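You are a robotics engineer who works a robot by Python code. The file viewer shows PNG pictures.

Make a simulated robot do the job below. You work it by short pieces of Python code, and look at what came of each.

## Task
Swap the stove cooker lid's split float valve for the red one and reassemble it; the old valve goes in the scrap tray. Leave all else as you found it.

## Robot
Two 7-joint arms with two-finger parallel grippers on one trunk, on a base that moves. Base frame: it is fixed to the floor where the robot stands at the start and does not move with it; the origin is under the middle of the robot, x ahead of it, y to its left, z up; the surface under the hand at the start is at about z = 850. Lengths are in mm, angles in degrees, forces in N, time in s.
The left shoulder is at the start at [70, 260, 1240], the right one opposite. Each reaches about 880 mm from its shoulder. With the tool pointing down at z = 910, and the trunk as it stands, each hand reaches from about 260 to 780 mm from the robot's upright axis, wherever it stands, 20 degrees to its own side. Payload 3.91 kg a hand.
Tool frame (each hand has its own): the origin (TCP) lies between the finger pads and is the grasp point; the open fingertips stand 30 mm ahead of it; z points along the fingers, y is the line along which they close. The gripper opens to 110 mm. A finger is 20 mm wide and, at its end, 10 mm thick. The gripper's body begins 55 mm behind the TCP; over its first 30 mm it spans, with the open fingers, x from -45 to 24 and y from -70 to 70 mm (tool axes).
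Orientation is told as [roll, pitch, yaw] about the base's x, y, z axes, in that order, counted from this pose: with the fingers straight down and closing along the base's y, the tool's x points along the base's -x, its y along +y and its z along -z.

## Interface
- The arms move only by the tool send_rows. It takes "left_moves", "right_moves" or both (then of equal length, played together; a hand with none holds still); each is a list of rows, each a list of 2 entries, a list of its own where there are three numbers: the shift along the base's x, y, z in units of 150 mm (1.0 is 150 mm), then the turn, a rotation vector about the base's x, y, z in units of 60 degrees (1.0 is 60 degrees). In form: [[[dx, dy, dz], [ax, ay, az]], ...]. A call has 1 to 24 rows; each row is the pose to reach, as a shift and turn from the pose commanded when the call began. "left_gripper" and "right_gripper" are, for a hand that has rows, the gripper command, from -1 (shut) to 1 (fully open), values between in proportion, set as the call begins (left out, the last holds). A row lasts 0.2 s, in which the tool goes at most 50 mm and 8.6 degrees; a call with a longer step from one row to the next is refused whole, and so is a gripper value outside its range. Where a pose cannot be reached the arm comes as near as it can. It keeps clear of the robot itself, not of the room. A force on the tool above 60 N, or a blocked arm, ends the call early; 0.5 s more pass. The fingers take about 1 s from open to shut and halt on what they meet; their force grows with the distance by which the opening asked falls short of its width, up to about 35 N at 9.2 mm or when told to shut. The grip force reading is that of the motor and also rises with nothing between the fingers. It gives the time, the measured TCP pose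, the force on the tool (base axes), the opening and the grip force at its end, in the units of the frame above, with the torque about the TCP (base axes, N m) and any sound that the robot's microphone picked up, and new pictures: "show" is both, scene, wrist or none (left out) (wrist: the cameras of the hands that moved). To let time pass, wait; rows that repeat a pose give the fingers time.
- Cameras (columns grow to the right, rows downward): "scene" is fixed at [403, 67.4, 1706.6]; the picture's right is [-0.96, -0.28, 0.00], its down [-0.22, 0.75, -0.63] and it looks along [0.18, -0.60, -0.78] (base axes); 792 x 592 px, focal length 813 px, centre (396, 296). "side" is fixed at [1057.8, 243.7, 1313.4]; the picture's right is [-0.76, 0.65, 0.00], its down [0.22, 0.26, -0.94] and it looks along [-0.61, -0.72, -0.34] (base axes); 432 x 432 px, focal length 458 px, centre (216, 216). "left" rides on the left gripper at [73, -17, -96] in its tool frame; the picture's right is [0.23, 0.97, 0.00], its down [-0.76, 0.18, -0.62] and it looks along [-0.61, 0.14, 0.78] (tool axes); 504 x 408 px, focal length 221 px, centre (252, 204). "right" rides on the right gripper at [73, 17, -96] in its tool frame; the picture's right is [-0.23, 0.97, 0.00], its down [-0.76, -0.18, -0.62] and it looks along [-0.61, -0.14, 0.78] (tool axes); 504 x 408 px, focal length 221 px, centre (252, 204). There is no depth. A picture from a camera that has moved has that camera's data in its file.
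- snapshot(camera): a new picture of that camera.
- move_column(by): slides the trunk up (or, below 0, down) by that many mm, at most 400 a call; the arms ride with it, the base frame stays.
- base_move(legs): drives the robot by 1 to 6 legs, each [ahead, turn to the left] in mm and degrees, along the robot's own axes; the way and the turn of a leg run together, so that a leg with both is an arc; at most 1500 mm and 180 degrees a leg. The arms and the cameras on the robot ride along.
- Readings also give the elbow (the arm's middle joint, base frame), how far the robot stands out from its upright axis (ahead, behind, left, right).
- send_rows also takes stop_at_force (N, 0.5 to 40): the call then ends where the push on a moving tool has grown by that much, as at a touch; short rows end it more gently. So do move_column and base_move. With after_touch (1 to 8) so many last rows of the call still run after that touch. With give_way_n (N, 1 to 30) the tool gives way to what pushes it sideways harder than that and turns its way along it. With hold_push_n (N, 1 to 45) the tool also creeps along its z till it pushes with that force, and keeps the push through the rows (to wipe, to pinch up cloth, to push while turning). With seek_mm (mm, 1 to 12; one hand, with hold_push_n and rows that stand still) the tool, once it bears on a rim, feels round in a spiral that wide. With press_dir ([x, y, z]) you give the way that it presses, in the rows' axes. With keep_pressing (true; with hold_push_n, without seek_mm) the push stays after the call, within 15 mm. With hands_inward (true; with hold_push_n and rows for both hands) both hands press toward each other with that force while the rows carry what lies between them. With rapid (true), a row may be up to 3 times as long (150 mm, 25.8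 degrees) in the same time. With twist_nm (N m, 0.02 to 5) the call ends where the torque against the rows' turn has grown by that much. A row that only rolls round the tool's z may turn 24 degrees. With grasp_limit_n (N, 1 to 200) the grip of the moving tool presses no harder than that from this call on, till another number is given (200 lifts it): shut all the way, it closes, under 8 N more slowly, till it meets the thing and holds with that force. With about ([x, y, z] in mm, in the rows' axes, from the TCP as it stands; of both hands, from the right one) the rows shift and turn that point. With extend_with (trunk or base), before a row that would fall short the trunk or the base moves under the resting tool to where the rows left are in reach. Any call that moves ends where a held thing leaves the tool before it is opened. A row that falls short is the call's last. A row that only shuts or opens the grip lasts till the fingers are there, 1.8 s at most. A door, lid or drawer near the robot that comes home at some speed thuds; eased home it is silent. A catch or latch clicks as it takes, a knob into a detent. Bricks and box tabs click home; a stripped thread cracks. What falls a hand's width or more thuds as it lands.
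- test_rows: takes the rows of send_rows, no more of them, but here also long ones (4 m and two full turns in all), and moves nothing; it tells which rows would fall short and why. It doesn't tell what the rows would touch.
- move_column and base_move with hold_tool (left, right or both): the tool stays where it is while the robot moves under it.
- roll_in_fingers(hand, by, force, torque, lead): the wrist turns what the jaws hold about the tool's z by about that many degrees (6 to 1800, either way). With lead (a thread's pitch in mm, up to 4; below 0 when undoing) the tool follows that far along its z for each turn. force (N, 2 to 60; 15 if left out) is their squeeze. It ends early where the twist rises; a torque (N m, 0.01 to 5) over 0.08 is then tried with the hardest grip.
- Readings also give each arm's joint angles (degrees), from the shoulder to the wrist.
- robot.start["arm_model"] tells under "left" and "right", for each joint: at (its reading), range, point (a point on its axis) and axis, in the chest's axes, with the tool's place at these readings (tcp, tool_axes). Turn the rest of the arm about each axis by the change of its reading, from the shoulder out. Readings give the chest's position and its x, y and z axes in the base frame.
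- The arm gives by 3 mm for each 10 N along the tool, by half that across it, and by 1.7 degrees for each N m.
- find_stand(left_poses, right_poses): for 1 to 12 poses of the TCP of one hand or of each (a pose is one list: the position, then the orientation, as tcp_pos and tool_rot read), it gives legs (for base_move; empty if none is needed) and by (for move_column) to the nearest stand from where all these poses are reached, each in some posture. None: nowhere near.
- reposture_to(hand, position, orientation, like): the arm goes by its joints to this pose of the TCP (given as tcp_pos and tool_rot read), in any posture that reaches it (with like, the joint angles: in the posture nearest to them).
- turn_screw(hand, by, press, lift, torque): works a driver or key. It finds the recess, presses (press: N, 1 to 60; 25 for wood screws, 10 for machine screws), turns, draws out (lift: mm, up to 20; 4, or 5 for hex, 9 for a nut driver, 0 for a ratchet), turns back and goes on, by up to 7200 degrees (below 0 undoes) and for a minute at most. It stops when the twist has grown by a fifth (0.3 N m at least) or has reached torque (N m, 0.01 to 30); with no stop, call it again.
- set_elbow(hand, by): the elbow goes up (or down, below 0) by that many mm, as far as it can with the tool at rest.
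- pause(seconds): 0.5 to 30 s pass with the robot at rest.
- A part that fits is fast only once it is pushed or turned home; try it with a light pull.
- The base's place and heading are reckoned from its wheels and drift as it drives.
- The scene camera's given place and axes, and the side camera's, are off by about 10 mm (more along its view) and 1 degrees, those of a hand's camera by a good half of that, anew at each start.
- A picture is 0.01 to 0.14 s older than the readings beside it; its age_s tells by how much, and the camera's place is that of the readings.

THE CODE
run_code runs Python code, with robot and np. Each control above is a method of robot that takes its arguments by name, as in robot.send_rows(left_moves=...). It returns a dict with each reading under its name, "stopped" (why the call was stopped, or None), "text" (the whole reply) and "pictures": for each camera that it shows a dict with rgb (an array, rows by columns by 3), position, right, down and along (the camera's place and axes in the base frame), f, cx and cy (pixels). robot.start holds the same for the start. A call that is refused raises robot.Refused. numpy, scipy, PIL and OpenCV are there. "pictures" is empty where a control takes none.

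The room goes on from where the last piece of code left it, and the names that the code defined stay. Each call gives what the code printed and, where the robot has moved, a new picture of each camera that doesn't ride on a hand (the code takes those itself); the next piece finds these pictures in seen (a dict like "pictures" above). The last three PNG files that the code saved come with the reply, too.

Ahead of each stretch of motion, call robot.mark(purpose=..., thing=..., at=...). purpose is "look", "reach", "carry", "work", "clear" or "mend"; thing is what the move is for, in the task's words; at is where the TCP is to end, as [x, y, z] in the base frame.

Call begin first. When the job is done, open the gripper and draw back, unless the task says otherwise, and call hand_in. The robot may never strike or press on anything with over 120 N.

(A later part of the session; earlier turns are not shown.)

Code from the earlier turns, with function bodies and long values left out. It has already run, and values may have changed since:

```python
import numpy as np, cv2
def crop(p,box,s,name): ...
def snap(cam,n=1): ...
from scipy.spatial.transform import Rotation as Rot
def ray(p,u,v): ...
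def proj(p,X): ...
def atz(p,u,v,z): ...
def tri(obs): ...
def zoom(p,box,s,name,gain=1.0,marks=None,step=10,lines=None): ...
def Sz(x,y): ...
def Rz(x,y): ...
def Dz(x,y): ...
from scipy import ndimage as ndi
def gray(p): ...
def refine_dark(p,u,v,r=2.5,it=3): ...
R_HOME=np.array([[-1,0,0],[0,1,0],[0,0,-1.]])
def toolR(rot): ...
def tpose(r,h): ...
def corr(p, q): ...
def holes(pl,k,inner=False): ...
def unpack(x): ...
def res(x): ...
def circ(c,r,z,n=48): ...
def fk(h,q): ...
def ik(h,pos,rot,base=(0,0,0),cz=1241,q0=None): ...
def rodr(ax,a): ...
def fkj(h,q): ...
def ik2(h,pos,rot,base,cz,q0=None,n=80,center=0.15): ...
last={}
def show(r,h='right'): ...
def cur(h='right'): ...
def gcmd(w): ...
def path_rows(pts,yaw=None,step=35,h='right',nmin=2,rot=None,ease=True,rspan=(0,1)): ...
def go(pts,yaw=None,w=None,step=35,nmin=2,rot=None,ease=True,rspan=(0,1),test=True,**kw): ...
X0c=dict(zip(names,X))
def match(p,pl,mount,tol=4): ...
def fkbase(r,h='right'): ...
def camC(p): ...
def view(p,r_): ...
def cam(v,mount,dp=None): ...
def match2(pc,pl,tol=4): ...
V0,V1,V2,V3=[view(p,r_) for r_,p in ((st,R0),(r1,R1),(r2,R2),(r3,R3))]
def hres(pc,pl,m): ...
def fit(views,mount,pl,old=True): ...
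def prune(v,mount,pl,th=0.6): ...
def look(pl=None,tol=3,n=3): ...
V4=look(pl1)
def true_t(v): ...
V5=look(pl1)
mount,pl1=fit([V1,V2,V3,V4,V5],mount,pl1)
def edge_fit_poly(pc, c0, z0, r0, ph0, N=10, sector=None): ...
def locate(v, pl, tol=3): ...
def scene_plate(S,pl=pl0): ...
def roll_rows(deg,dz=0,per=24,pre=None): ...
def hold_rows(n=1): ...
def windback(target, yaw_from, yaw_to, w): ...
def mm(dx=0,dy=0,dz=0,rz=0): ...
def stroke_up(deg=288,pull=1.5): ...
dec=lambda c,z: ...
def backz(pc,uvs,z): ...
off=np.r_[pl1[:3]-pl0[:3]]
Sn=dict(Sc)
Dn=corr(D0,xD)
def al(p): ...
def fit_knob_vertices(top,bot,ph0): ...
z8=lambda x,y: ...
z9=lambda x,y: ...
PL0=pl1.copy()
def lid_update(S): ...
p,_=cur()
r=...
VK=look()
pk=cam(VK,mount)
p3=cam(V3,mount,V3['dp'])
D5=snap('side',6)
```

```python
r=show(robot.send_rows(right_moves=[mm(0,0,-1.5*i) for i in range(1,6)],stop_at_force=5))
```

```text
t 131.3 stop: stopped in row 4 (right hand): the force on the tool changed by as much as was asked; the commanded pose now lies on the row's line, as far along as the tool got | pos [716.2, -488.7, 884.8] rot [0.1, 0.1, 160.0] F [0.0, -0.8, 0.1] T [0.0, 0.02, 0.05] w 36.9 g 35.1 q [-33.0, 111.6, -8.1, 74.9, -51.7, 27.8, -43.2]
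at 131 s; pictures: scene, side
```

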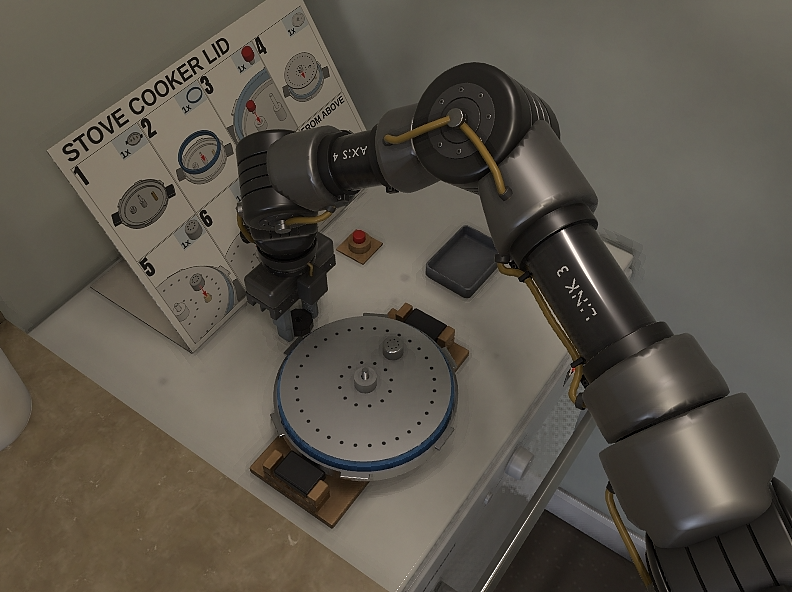

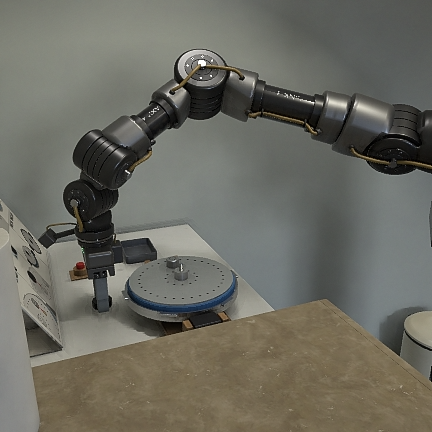

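```python
S15=snap('scene',6);D15=snap('side',6)
pl1=lid_update(S15)
M=np.vstack([circ(pl1,13,pl1[2]),circ(pl1,13,pl1[2]+17),circ(pl1,4,pl1[2]+30,16)])
zoom(S15,(340,355,390,400),20,'a.png',1.5,proj(Sn,M))
zoom(D15,(160,250,205,290),22,'b.png',1.3,proj(Dn,M))
zoom(S15,(265,290,335,350),14,'c.png',2.2)
```

```text
lid shift [-1.39 -1.43  0.27] 26 0.04165000721434664
at 131 s; pictures: a.png, b.png, c.png
```

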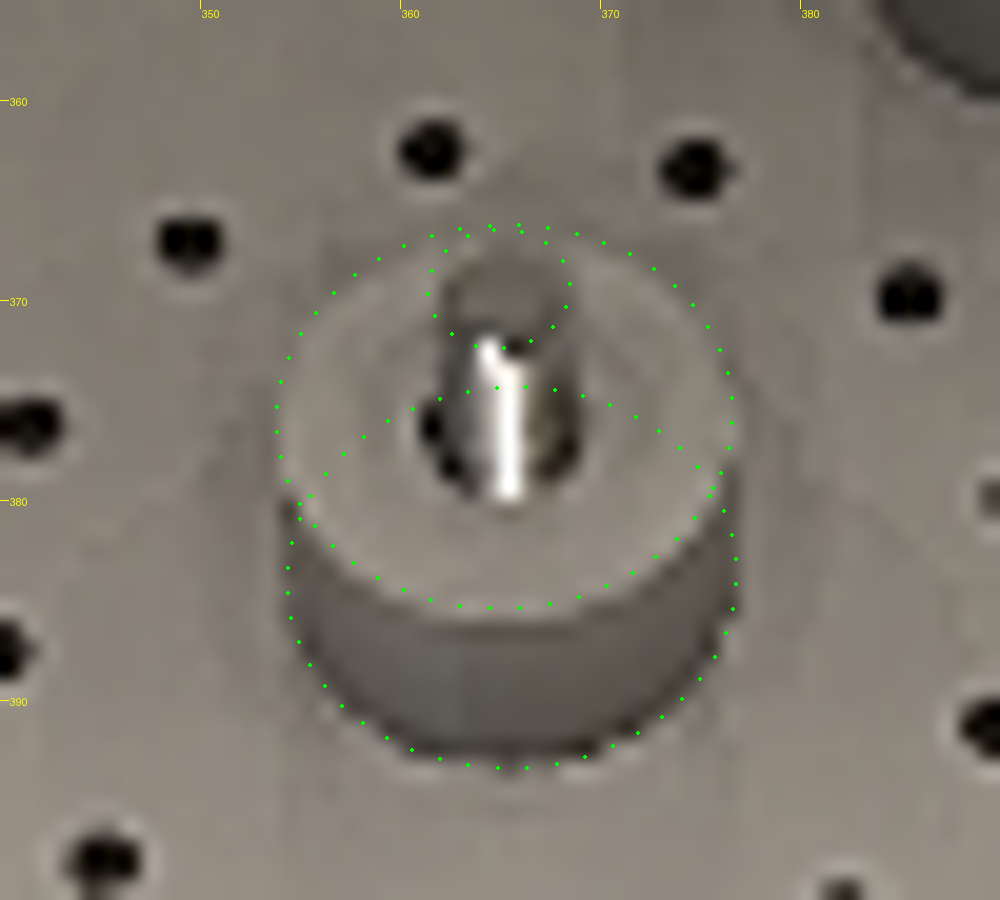

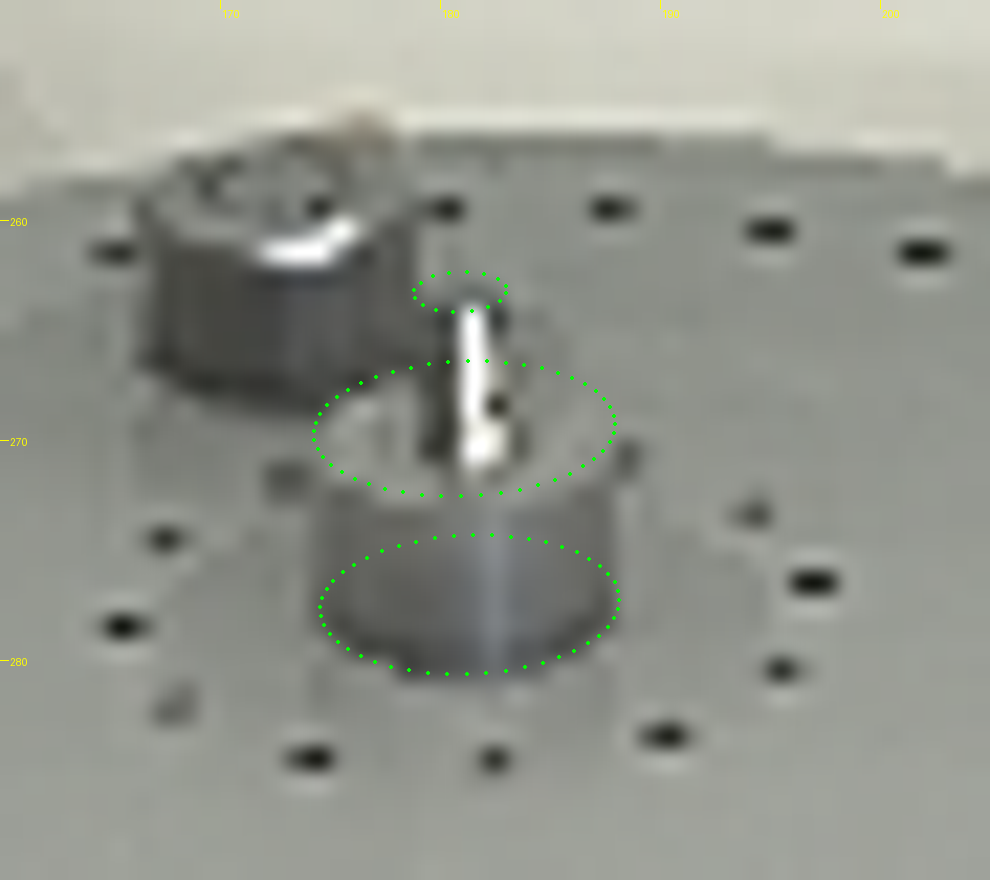

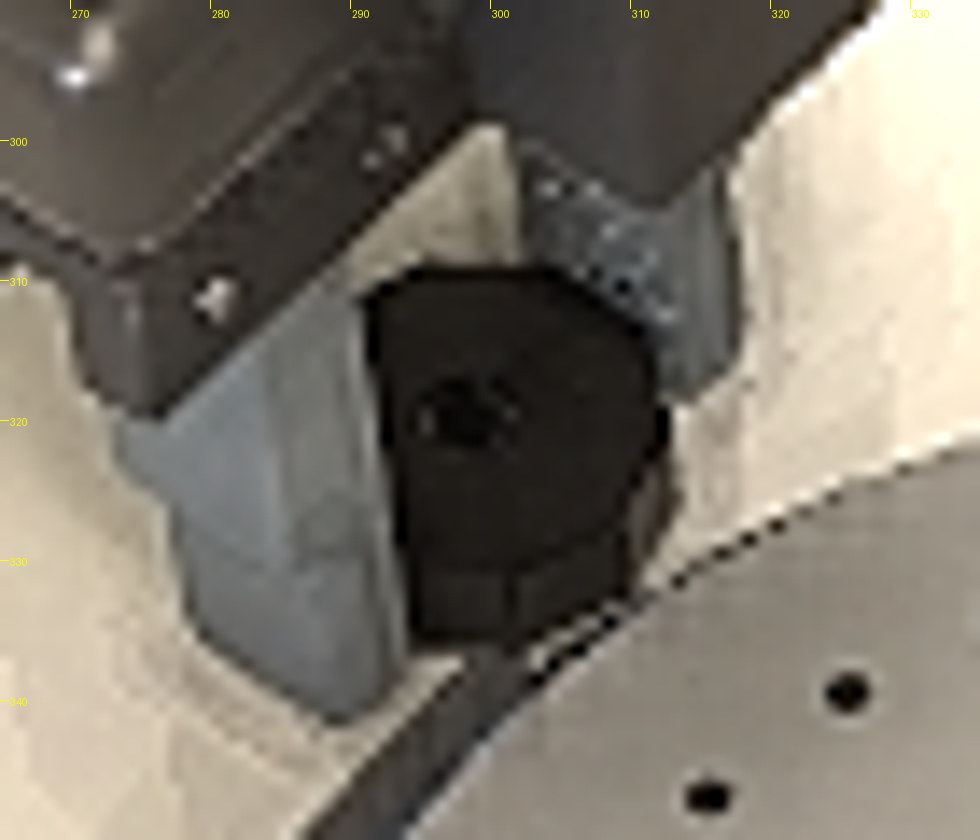

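```python
VK=look();KNOB_PARK=VK['t'].copy();print(KNOB_PARK)
robot.mark(purpose='clear',thing='knob',at=[716.5,-489.5,930])
r=show(robot.send_rows(right_moves=[mm()]*2,right_gripper=gcmd(47)))
VK2=look();zoom(VK2,(190,110,310,225),8,'a.png',2.2)
robot.mark(purpose='reach',thing='perforated cap on the vent pipe',at=[574.6,-450,975])
p,_=cur()
r=go([[p[0],p[1],915],[700,-485,968],[620,-462,990],[574.6,-450,975]],yaw=72.5,rspan=(0.15,1))
V16=look(pl1);locate(V16,pl1);crop(V16['rgb'],(0,0,504,408),2.5,'r.png')
```

```text
[ 715.95 -489.87  884.69]
t 132.3 stop: None | pos [716.4, -488.9, 884.4] rot [0.1, 0.0, 160.0] F [0.4, 0.0, 0.6] T [0.0, 0.05, -0.03] w 46.8 g 0.1 q [-33.2, 111.6, -8.0, 74.9, -51.7, 27.9, -43.2]
t 136.2 stop: None | pos [573.7, -449.6, 976.7] rot [-0.1, 0.4, 72.5] F [-0.4, 0.1, 0.1] T [0.01, 0.03, 0.0] w 46.8 g 0.1 q [26.1, 118.8, -43.2, 113.1, -67.3, 18.0, 54.5]
holes 32 [0.03 0.2 ]
n 31 dp [-0.11 -0.28  0.08  0.02 -0.02 -0.01] tcp [ 572.82 -451.2   976.76] rot [-0.04  0.4  72.48] tip [ 572.78 -451.38  950.76]
at 136 s; pictures: scene, side, a.png, r.png
```

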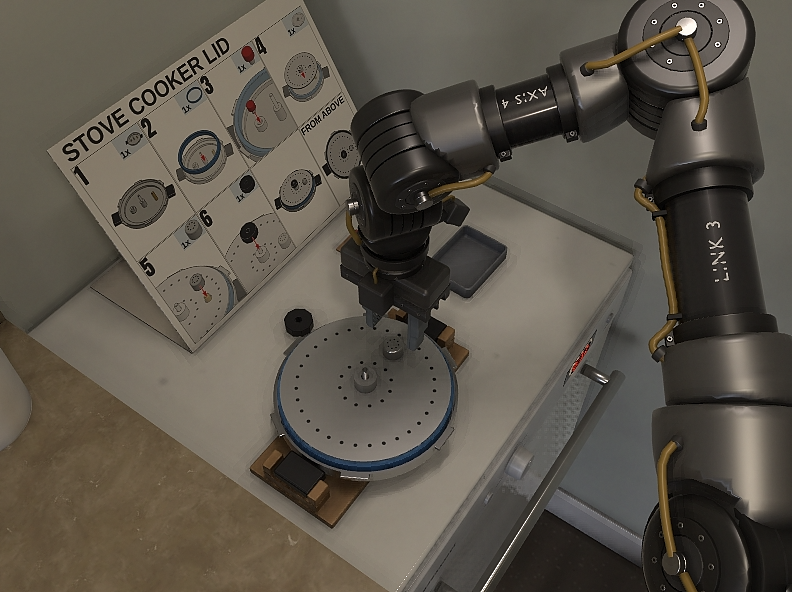

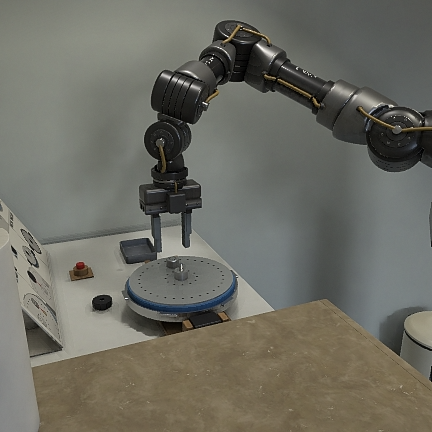

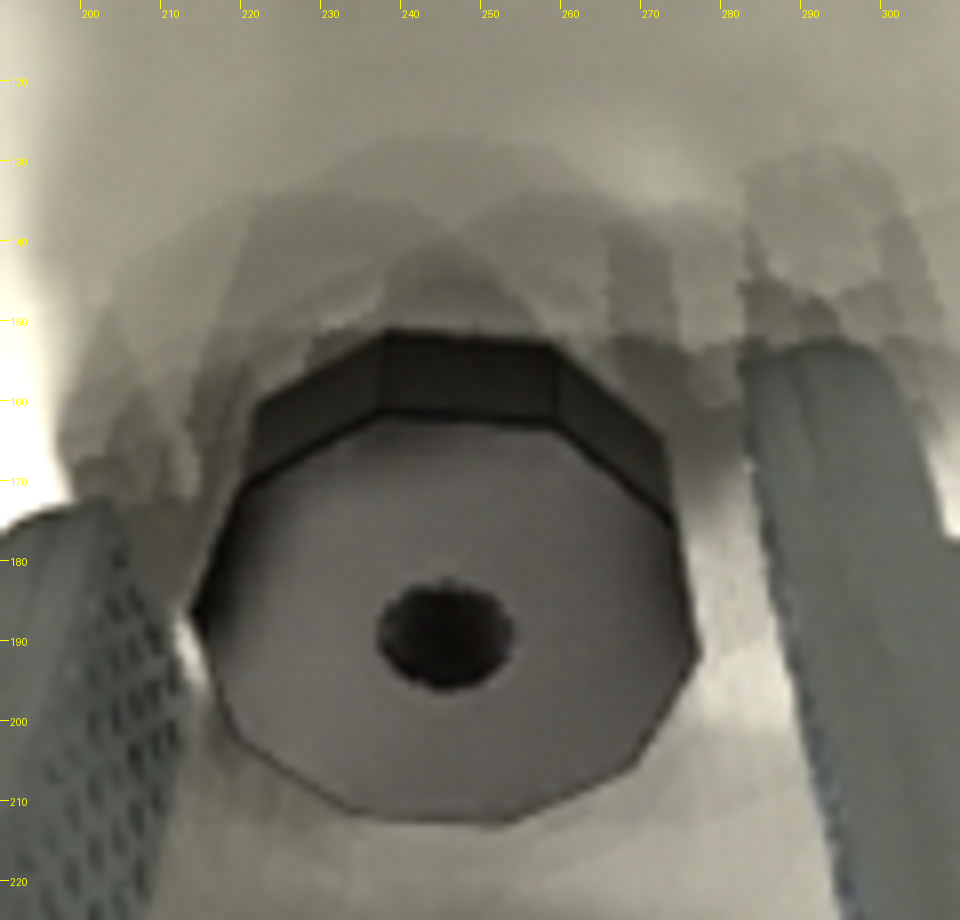

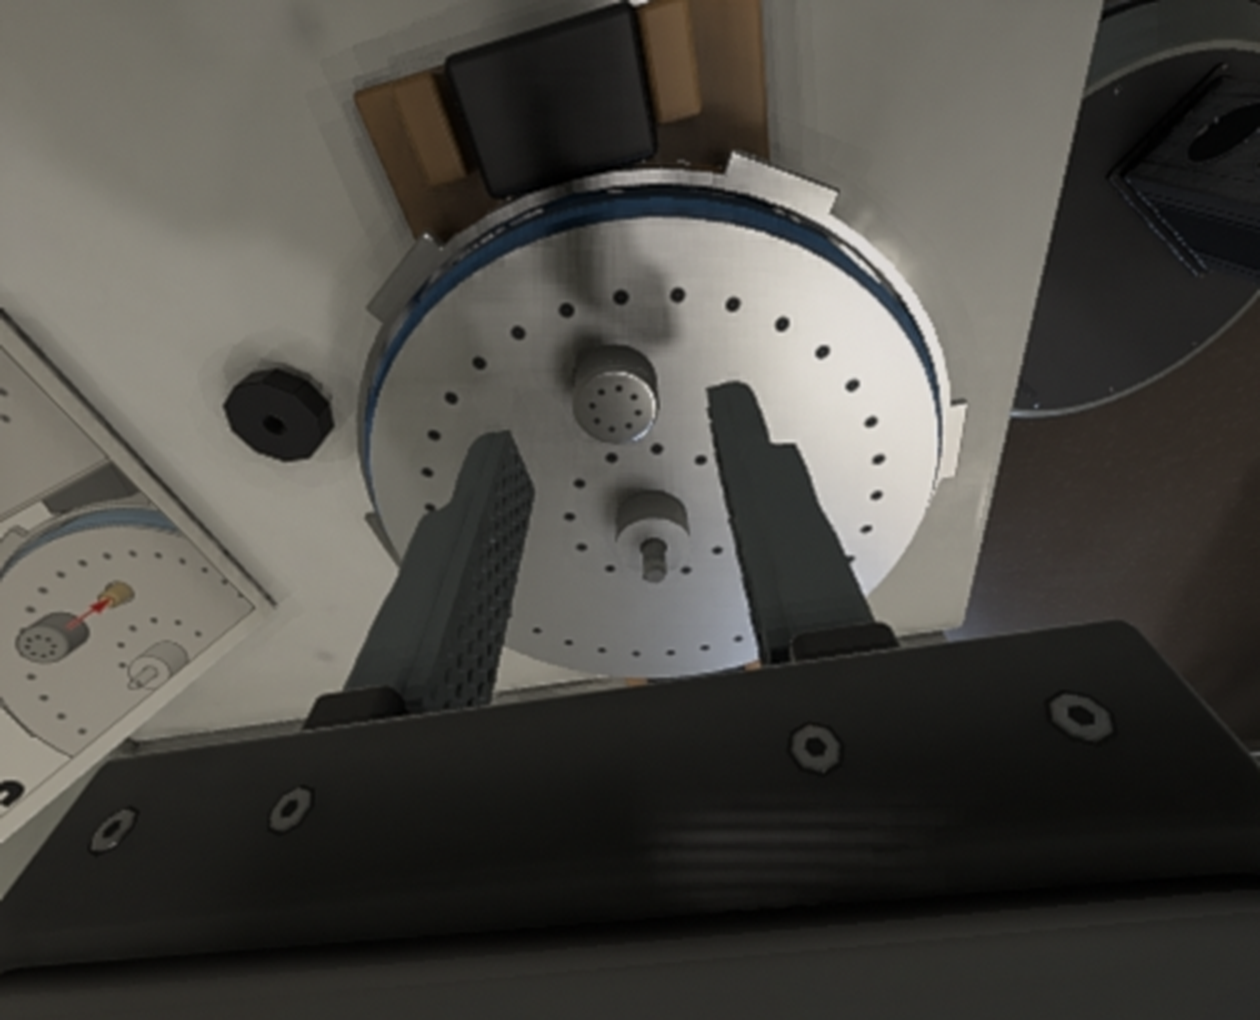

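```python
def cap_fit(pc,c,z,r=6.55):
    best=None
    g=gray(pc)
    for dx in np.arange(-2,2.1,.5):
      for dy in np.arange(-2,2.1,.5):
        for ph in range(0,45,4):
            a=np.radians(ph+45*np.arange(8));uv=proj(pc,np.stack([c[0]+dx+r*np.cos(a),c[1]+dy+r*np.sin(a),z+0*a],1))
            s=ndi.map_coordinates(g,[uv[:,1]-.5,uv[:,0]-.5],order=1).sum()
            if best is None or s<best[0]:best=(s,uv)
    uv=np.array([refine_dark(pc,u,v,2.0) or (u,v) for u,v in best[1]])
    Wc=np.array([atz(pc,u,v,z) for u,v in uv]);return Wc.mean(0),np.linalg.norm(Wc-Wc.mean(0),axis=1).mean(),uv
def toplate(X,pl):
    return rodr([0,0,1],-np.radians(pl[3]))@(np.array(X)-pl[:3])
def fromplate(X,pl):
    return rodr([0,0,1],np.radians(pl[3]))@np.array(X)+pl[:3]
for z in (15.5,16,16.5):
    a=cap_fit(cam(V16,mount,V16['dp']),[574.6,-450],pl1[2]+z);b=cap_fit(cam(V4,mount,V4['dp']),[575.8,-448.4],pl1[2]+z)
    print(z,a[0],a[1],toplate(a[0],pl1),toplate(b[0],PL0),b[1])
```

```text
15.5 [ 574.61 -449.3   924.25] 6.544467599953593 [54.22  5.16 15.5 ] [54.86  5.99 15.5 ] 6.566889093327511
16 [ 574.46 -449.52  924.75] 6.52116399715963 [54.48  5.11 16.  ] [54.78  5.71 16.  ] 6.533229233666955
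16.5 [ 574.31 -449.75  925.25] 6.497860394365674 [54.75  5.06 16.5 ] [54.72  5.43 16.5 ] 6.517727894923544
at 136 s; pictures: none, as the robot has not moved
```

```python
CAP_P=np.array([54.72,5.28,16.5]);cp=fromplate(CAP_P,pl1);print(cp)
def sync(v):
    Rr=Rot.from_rotvec(np.radians(v['dp'][3:])).as_matrix()@v['R']
    last['right_tcp_pos']=true_t(v).tolist();last['right_tool_rot']=Rot.from_matrix(Rr@R_HOME).as_euler('xyz',degrees=True).tolist()
sync(V16)
robot.mark(purpose='reach',thing='perforated cap on the vent pipe',at=[574.4,-449.8,942])
r=go([[cp[0],cp[1],942.3]],yaw=72.5,step=14,w=38)
V17=look(pl1);locate(V17,pl1);zoom(V17,(190,110,310,225),8,'a.png',1.5)
```

```text
[ 574.53 -449.81  925.25]
t 137.5 stop: None | pos [574.1, -449.8, 943.0] rot [0.1, -0.2, 72.5] F [-0.2, -0.3, 0.4] T [0.01, -0.04, -0.02] w 37.7 g 0.0 q [26.5, 115.6, -47.3, 112.7, -64.4, 14.3, 54.6]
holes 24 [ 2.01 -0.5 ]
n 23 dp [ 1.39 -0.21 -0.1  -0.05 -0.03  0.01] tcp [ 574.89 -450.4   942.92] rot [ 0.08 -0.12 72.47] tip [ 574.87 -450.33  916.92]
at 138 s; pictures: scene, side, a.png
```

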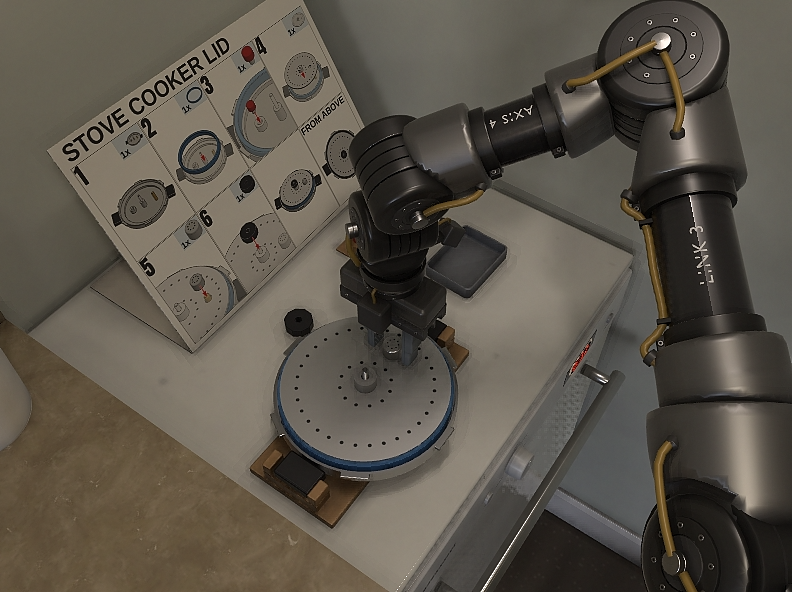

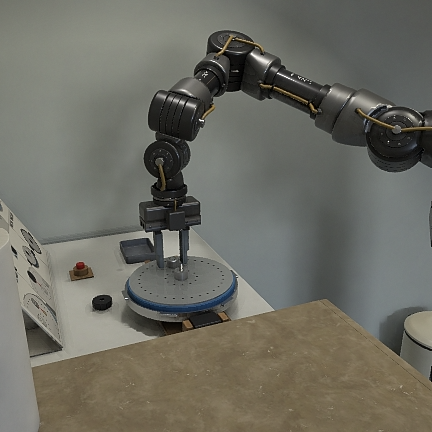

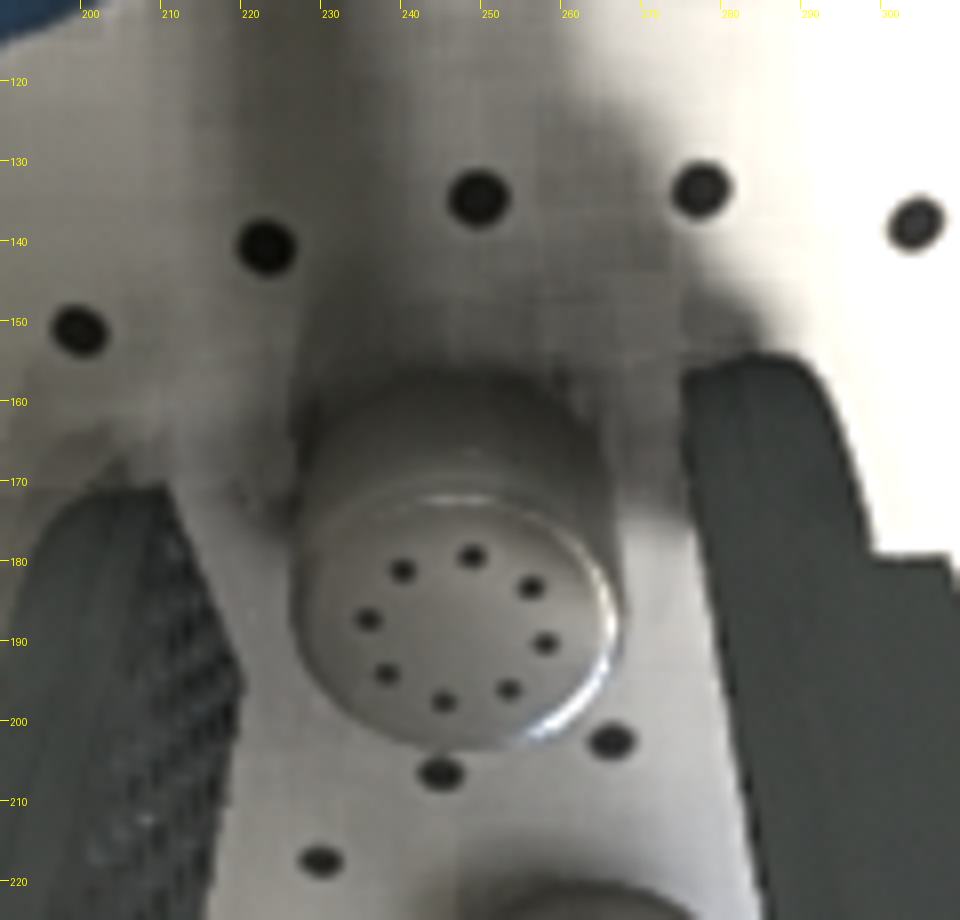

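```python
robot.mark(purpose='work',thing='perforated cap (pull it off the vent pipe)',at=[574.5,-449.8,958])
r=show(robot.send_rows(right_moves=[mm(-0.35,0.5,-0.8)]*2,right_gripper=-1))
V18=look(pl1);locate(V18,pl1);a=cap_fit(cam(V18,mount,V18['dp']),cp,cp[2]);CAP_UV=a[2].mean(0);print(a[0],CAP_UV)
r=show(robot.send_rows(right_moves=[mm(0,0,1.5)]*3));print(r.get('right_mean force'),r['text'].split('\n')[-3:])
V19=look(pl1);locate(V19,pl1);a=cap_fit(cam(V19,mount,V19['dp']),cp,cp[2]);print(a[0],a[2].mean(0))
```

```text
t 138.5 stop: None | pos [573.7, -449.4, 942.5] rot [0.1, -0.1, 72.5] F [-0.6, -0.8, 1.3] T [-0.05, 0.03, 0.03] w 23.5 g 35.1 q [26.5, 115.5, -47.2, 112.8, -64.5, 14.2, 54.8]
holes 21 [ 1.41 -0.62]
n 20 dp [ 1.04  0.03 -0.16 -0.05 -0.04 -0.11] tcp [ 574.17 -449.76  942.37] rot [ 0.07 -0.05 72.34] tip [ 574.15 -449.73  916.37]
[ 574.19 -449.75  925.25] [245.67 189.14]
t 139.2 stop: None | pos [573.7, -449.4, 942.5] rot [0.1, -0.1, 72.5] F [-0.3, -2.6, -1.7] T [-0.06, -0.03, -0.01] w 23.5 g 35.1 q [26.5, 115.6, -47.3, 112.9, -64.5, 14.2, 54.9]
[-0.86, -2.52, -0.8] ['stands out: [574.0, 284.0, 326.0, 708.0]', 'chest position: [63.1, 14.3, 1160.7]', 'chest axes: [[0.8907, 0.4546, 0.0], [-0.4546, 0.8907, 0.0008], [0.0003, -0.0007, 1.0]]']
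holes 21 [ 1.44 -0.63]
n 20 dp [ 1.06  0.04 -0.16 -0.05 -0.05 -0.1 ] tcp [ 574.16 -449.75  942.37] rot [ 0.05 -0.04 72.35] tip [ 574.14 -449.73  916.37]
[ 574.18 -449.74  925.25] [245.68 189.14]
at 139 s; pictures: scene, side
```

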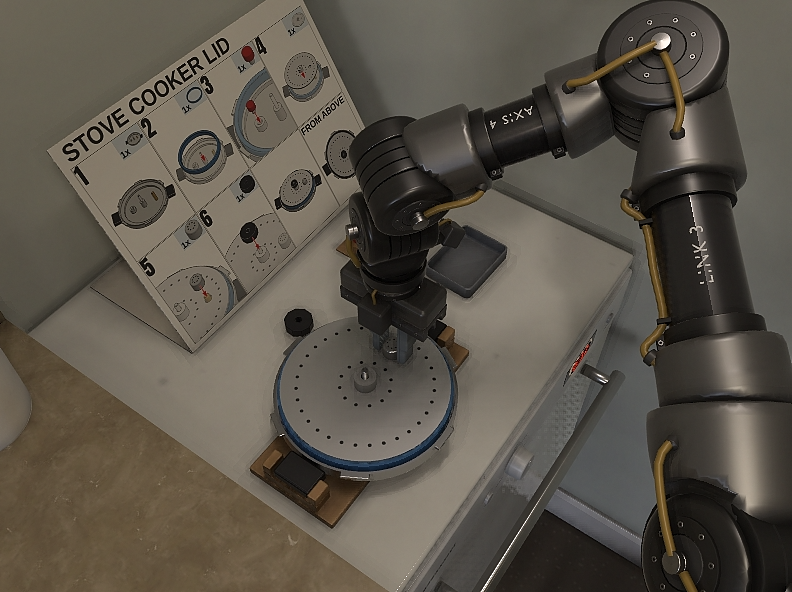

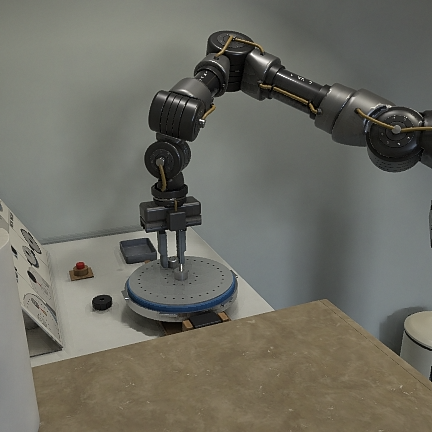

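```python
def extra(r): return [l for l in r['text'].split('\n') if not l.startswith(('left_','right_tcp','right_tool','right_wrist','right_grip','right_joint','right_elbow','trunk','robot x','stands','chest','t:'))]
r=show(robot.send_rows(right_moves=[mm(0,0.4,1),mm(0,0.6,2)]+[mm(0,0.6,2)]*3));print(extra(r))
V19=look(pl1);locate(V19,pl1);a=cap_fit(cam(V19,mount,V19['dp']),cp,cp[2]);print(a[0],a[2].mean(0))
_=lid_update(snap('scene',3))
```

```text
t 140.3 stop: None | pos [575.3, -449.0, 942.7] rot [0.2, 0.0, 72.5] F [-1.2, -2.3, -5.8] T [-0.08, 0.01, -0.02] w 23.5 g 34.5 q [26.3, 115.5, -46.8, 113.0, -64.8, 14.2, 55.1]
['right_mean force: [-0.94, -2.52, -5.44]', "right joints allow a turn about the tool's z of: [120.0, -230.0]"]
holes 20 [-0.72  1.13]
n 20 dp [-1.02 -0.59  0.05  0.02 -0.08 -0.12] tcp [ 574.2  -449.77  942.36] rot [ 0.15 -0.06 72.32] tip [ 574.14 -449.72  916.36]
[ 574.19 -449.76  925.25] [245.68 189.14]
lid shift [-0.72 -0.58  0.44] 27 0.03700095860877044
at 140 s; pictures: scene, side
```

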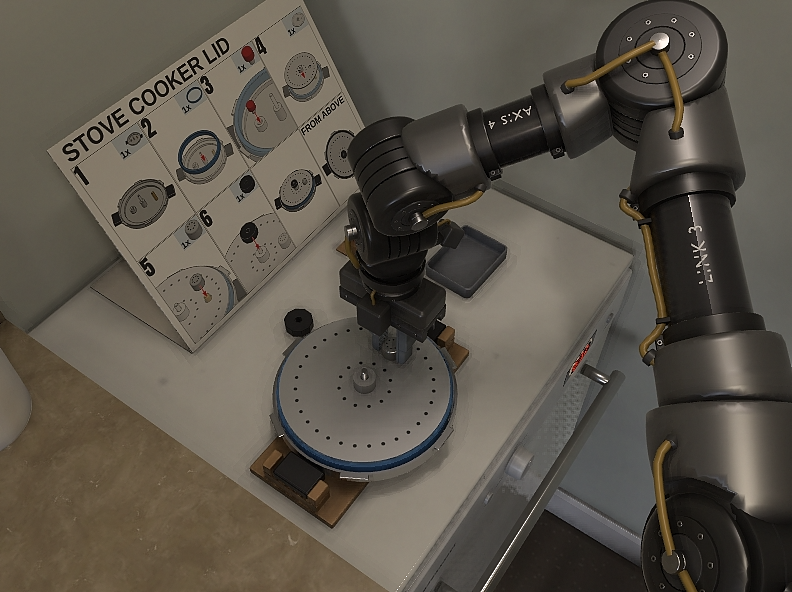

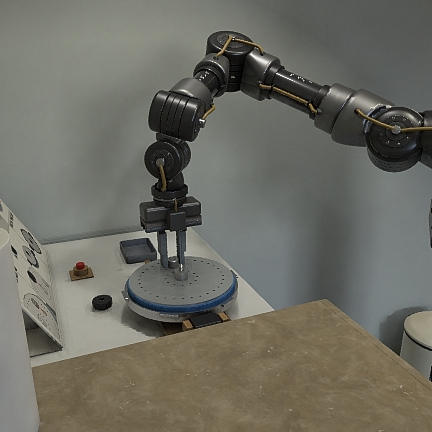

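```python
r=show(robot.send_rows(right_moves=[mm(0,0,0,10*i) for i in range(1,10)]+[mm(0,0,0,90)]*3,twist_nm=0.35));print(extra(r))
S_=snap('scene',3);plx=lid_update(S_)
V20=look(plx);locate(V20,plx);cpx=fromplate(CAP_P,plx);a=cap_fit(cam(V20,mount,V20['dp']),cpx,cp[2]);print(cpx,a[0],a[2].mean(0))
zoom(V20,(190,110,310,225),8,'a.png',1.5)
```

```text
t 144.0 stop: None | pos [575.4, -448.7, 943.3] rot [-0.3, -0.4, 162.5] F [-0.7, -0.9, -3.2] T [0.02, 0.0, -0.03] w 23.9 g 34.6 q [18.6, 119.0, -45.9, 113.2, -57.1, 16.4, -33.7]
['right_mean force: [0.24, -1.02, -3.84]', "right joints allow a turn about the tool's z of: [210.0, -140.0]"]
lid shift [-0.18 -0.6   0.67] 26 0.041143681522951364
holes 30 [ 0.38 -1.35]
n 28 dp [-0.4   0.46  0.68 -0.06 -0.05  0.05] tcp [ 575.45 -449.07  944.37] rot [ -0.19  -0.37 162.53] tip [ 575.32 -448.93  918.37]
[ 576.1  -449.09  925.25] [ 575.8  -449.    925.25] [245.45 186.58]
at 144 s; pictures: scene, side, a.png
```

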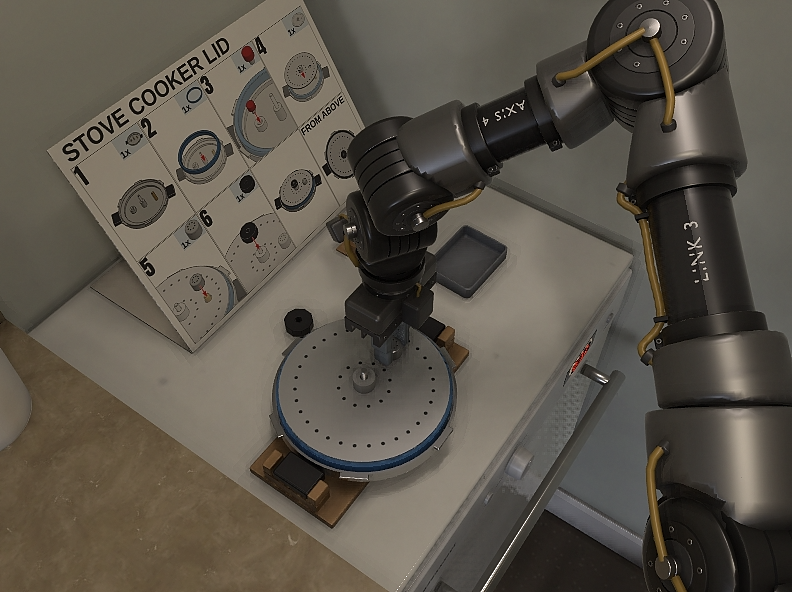

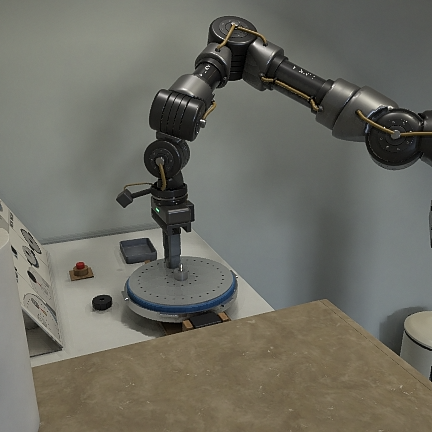

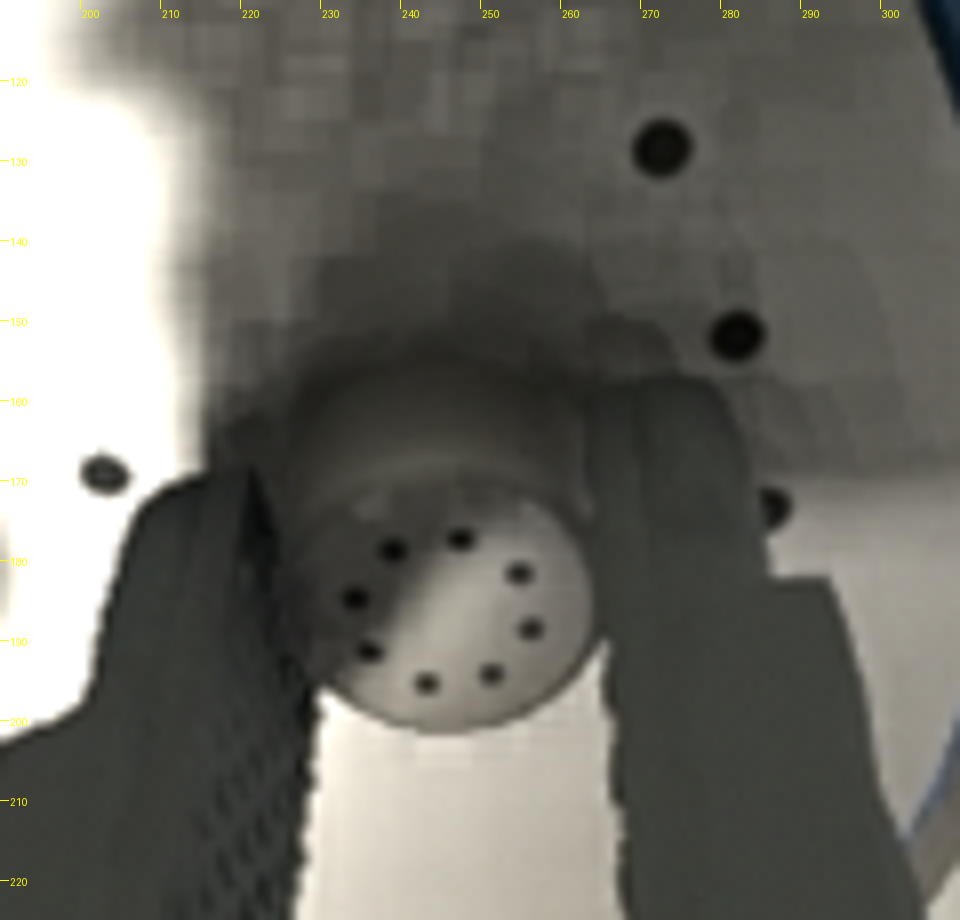

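```python
r=show(robot.send_rows(right_moves=[mm(0,0,1.2),mm(0,0,2.5)]+[mm(0,0,2.5)]*3));print(extra(r))
S_=snap('scene',3);plx2=lid_update(S_)
V21=look(plx);locate(V21,plx);a=cap_fit(cam(V21,mount,V21['dp']),cpx,cp[2]);print(cpx,a[0],a[2].mean(0))
zoom(V21,(190,110,310,225),8,'a.png',1.5)
D_=snap('side',4);zoom(D_,(110,235,250,335),8,'b.png',1.3)
```

```text
t 145.1 stop: None | pos [575.6, -448.8, 943.3] rot [-0.3, -0.5, 162.5] F [-2.2, 0.8, -7.0] T [0.02, 0.05, -0.01] w 23.9 g 35.1 q [18.6, 119.0, -45.9, 113.1, -57.2, 16.6, -33.9]
['right_mean force: [-1.57, 0.9, -7.13]', "right joints allow a turn about the tool's z of: [210.0, -140.0]"]
lid shift [-0.06 -0.66  0.73] 26 0.03594000877487894
holes 30 [ 0.35 -1.48]
n 30 dp [-0.51  0.52  0.68 -0.04 -0.04  0.01] tcp [ 575.52 -449.12  944.35] rot [ -0.22  -0.49 162.49] tip [ 575.34 -448.95  918.35]
[ 576.1  -449.09  925.25] [ 575.82 -449.04  925.25] [245.46 186.6 ]
at 145 s; pictures: scene, side, a.png, b.png
```

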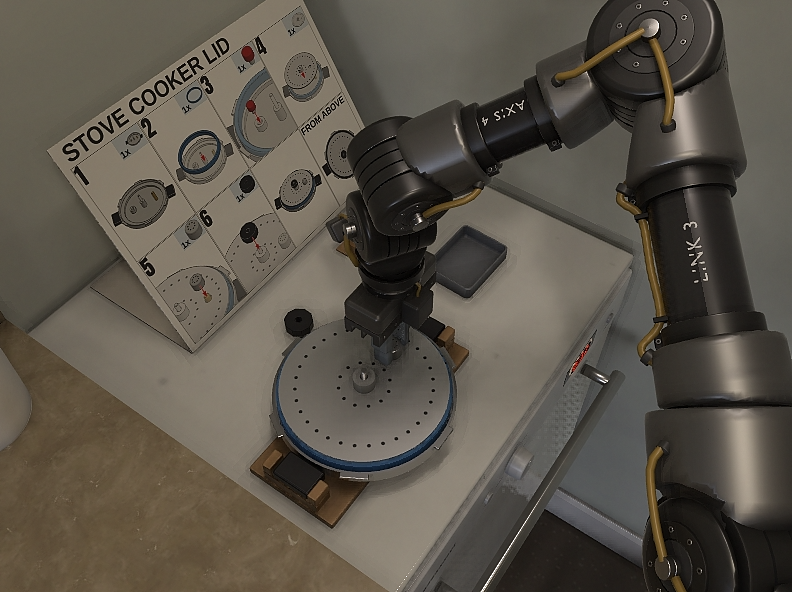

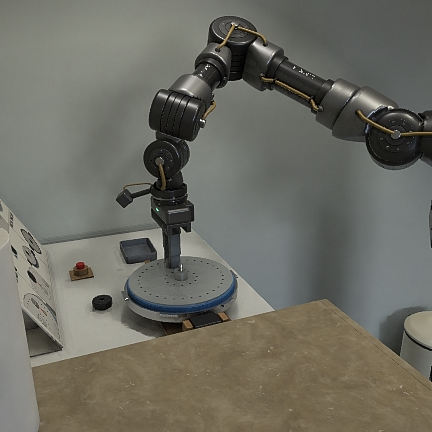

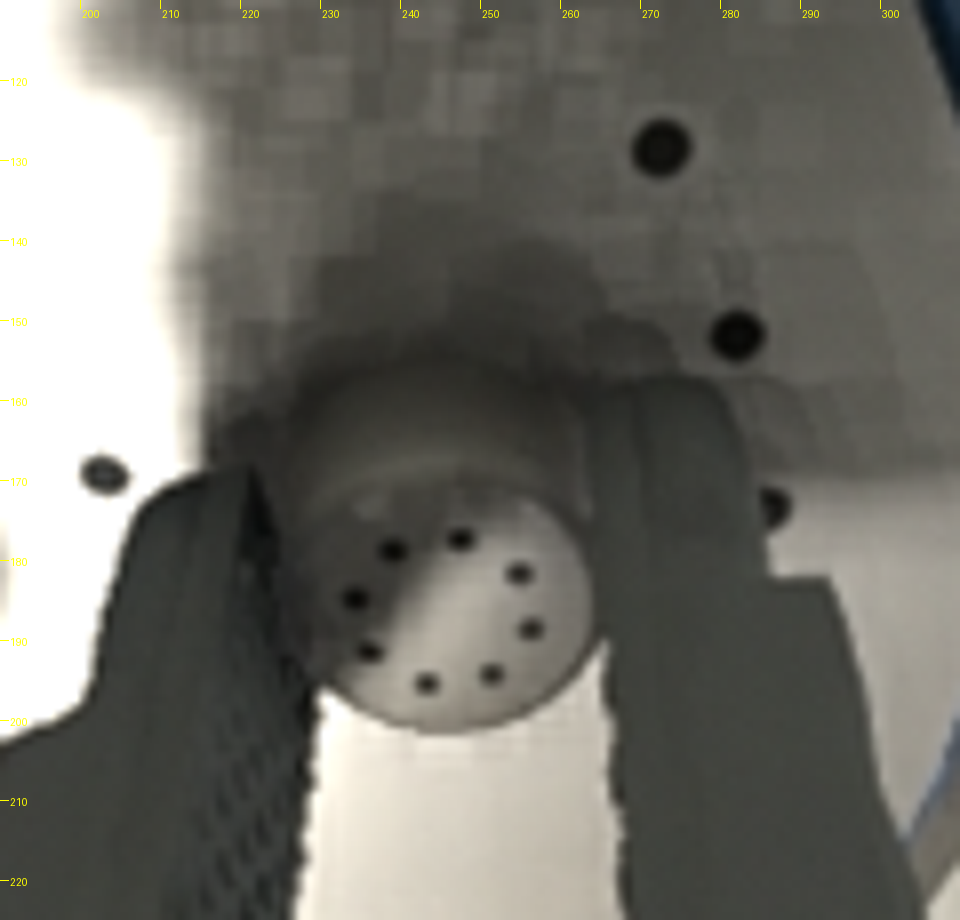

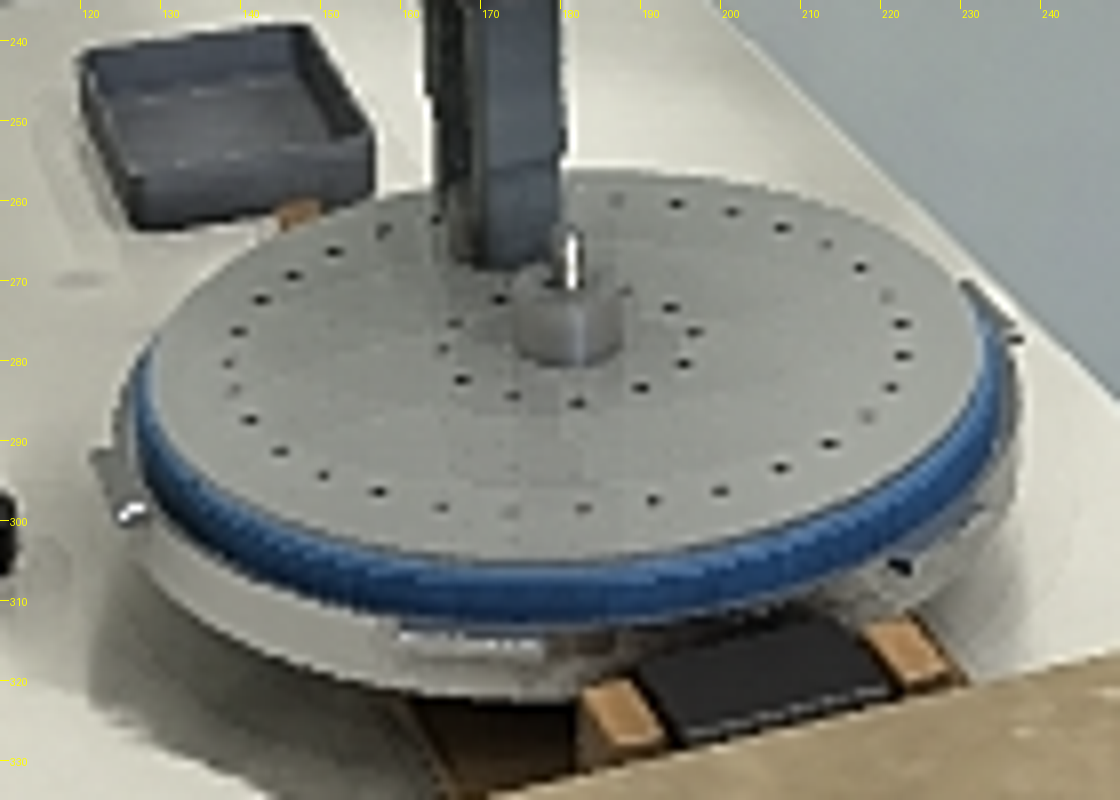

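```python
r=show(robot.send_rows(right_moves=[mm(0,0,1),mm(0,0,2),mm(0,0,3)]+[mm(0,0,3)]*3));print(extra(r))
S_=snap('scene',3);plx2=lid_update(S_)
V21=look(plx);locate(V21,plx);a=cap_fit(cam(V21,mount,V21['dp']),cpx,cp[2]);print(cpx,a[0],a[2].mean(0))
zoom(V21,(190,110,310,225),8,'a.png',1.5)
D_=snap('side',4);zoom(D_,(110,235,250,335),8,'b.png',1.3)
```

```text
t 146.4 stop: None | pos [576.5, -449.8, 949.6] rot [-0.3, -0.4, 162.5] F [0.3, 0.1, -0.1] T [-0.01, -0.02, 0.04] w 23.9 g 35.6 q [18.6, 119.5, -45.4, 113.2, -57.4, 17.1, -33.8]
['right_mean force: [0.0, -0.06, -0.25]', "right joints allow a turn about the tool's z of: [210.0, -140.0]", 'heard: pop']
lid shift [-0.07 -0.66  0.72] 26 0.03936086949290421
holes 31 [ 0.05 -1.34]
n 31 dp [-0.7   0.95 -0.21 -0.05 -0.02 -0.03] tcp [ 575.76 -448.43  949.64] rot [ -0.22  -0.36 162.52] tip [ 575.63 -448.28  923.64]
[ 576.1  -449.09  925.25] [ 577.92 -448.56  925.25] [244.35 179.25]
at 146 s; pictures: scene, side, a.png, b.png
```

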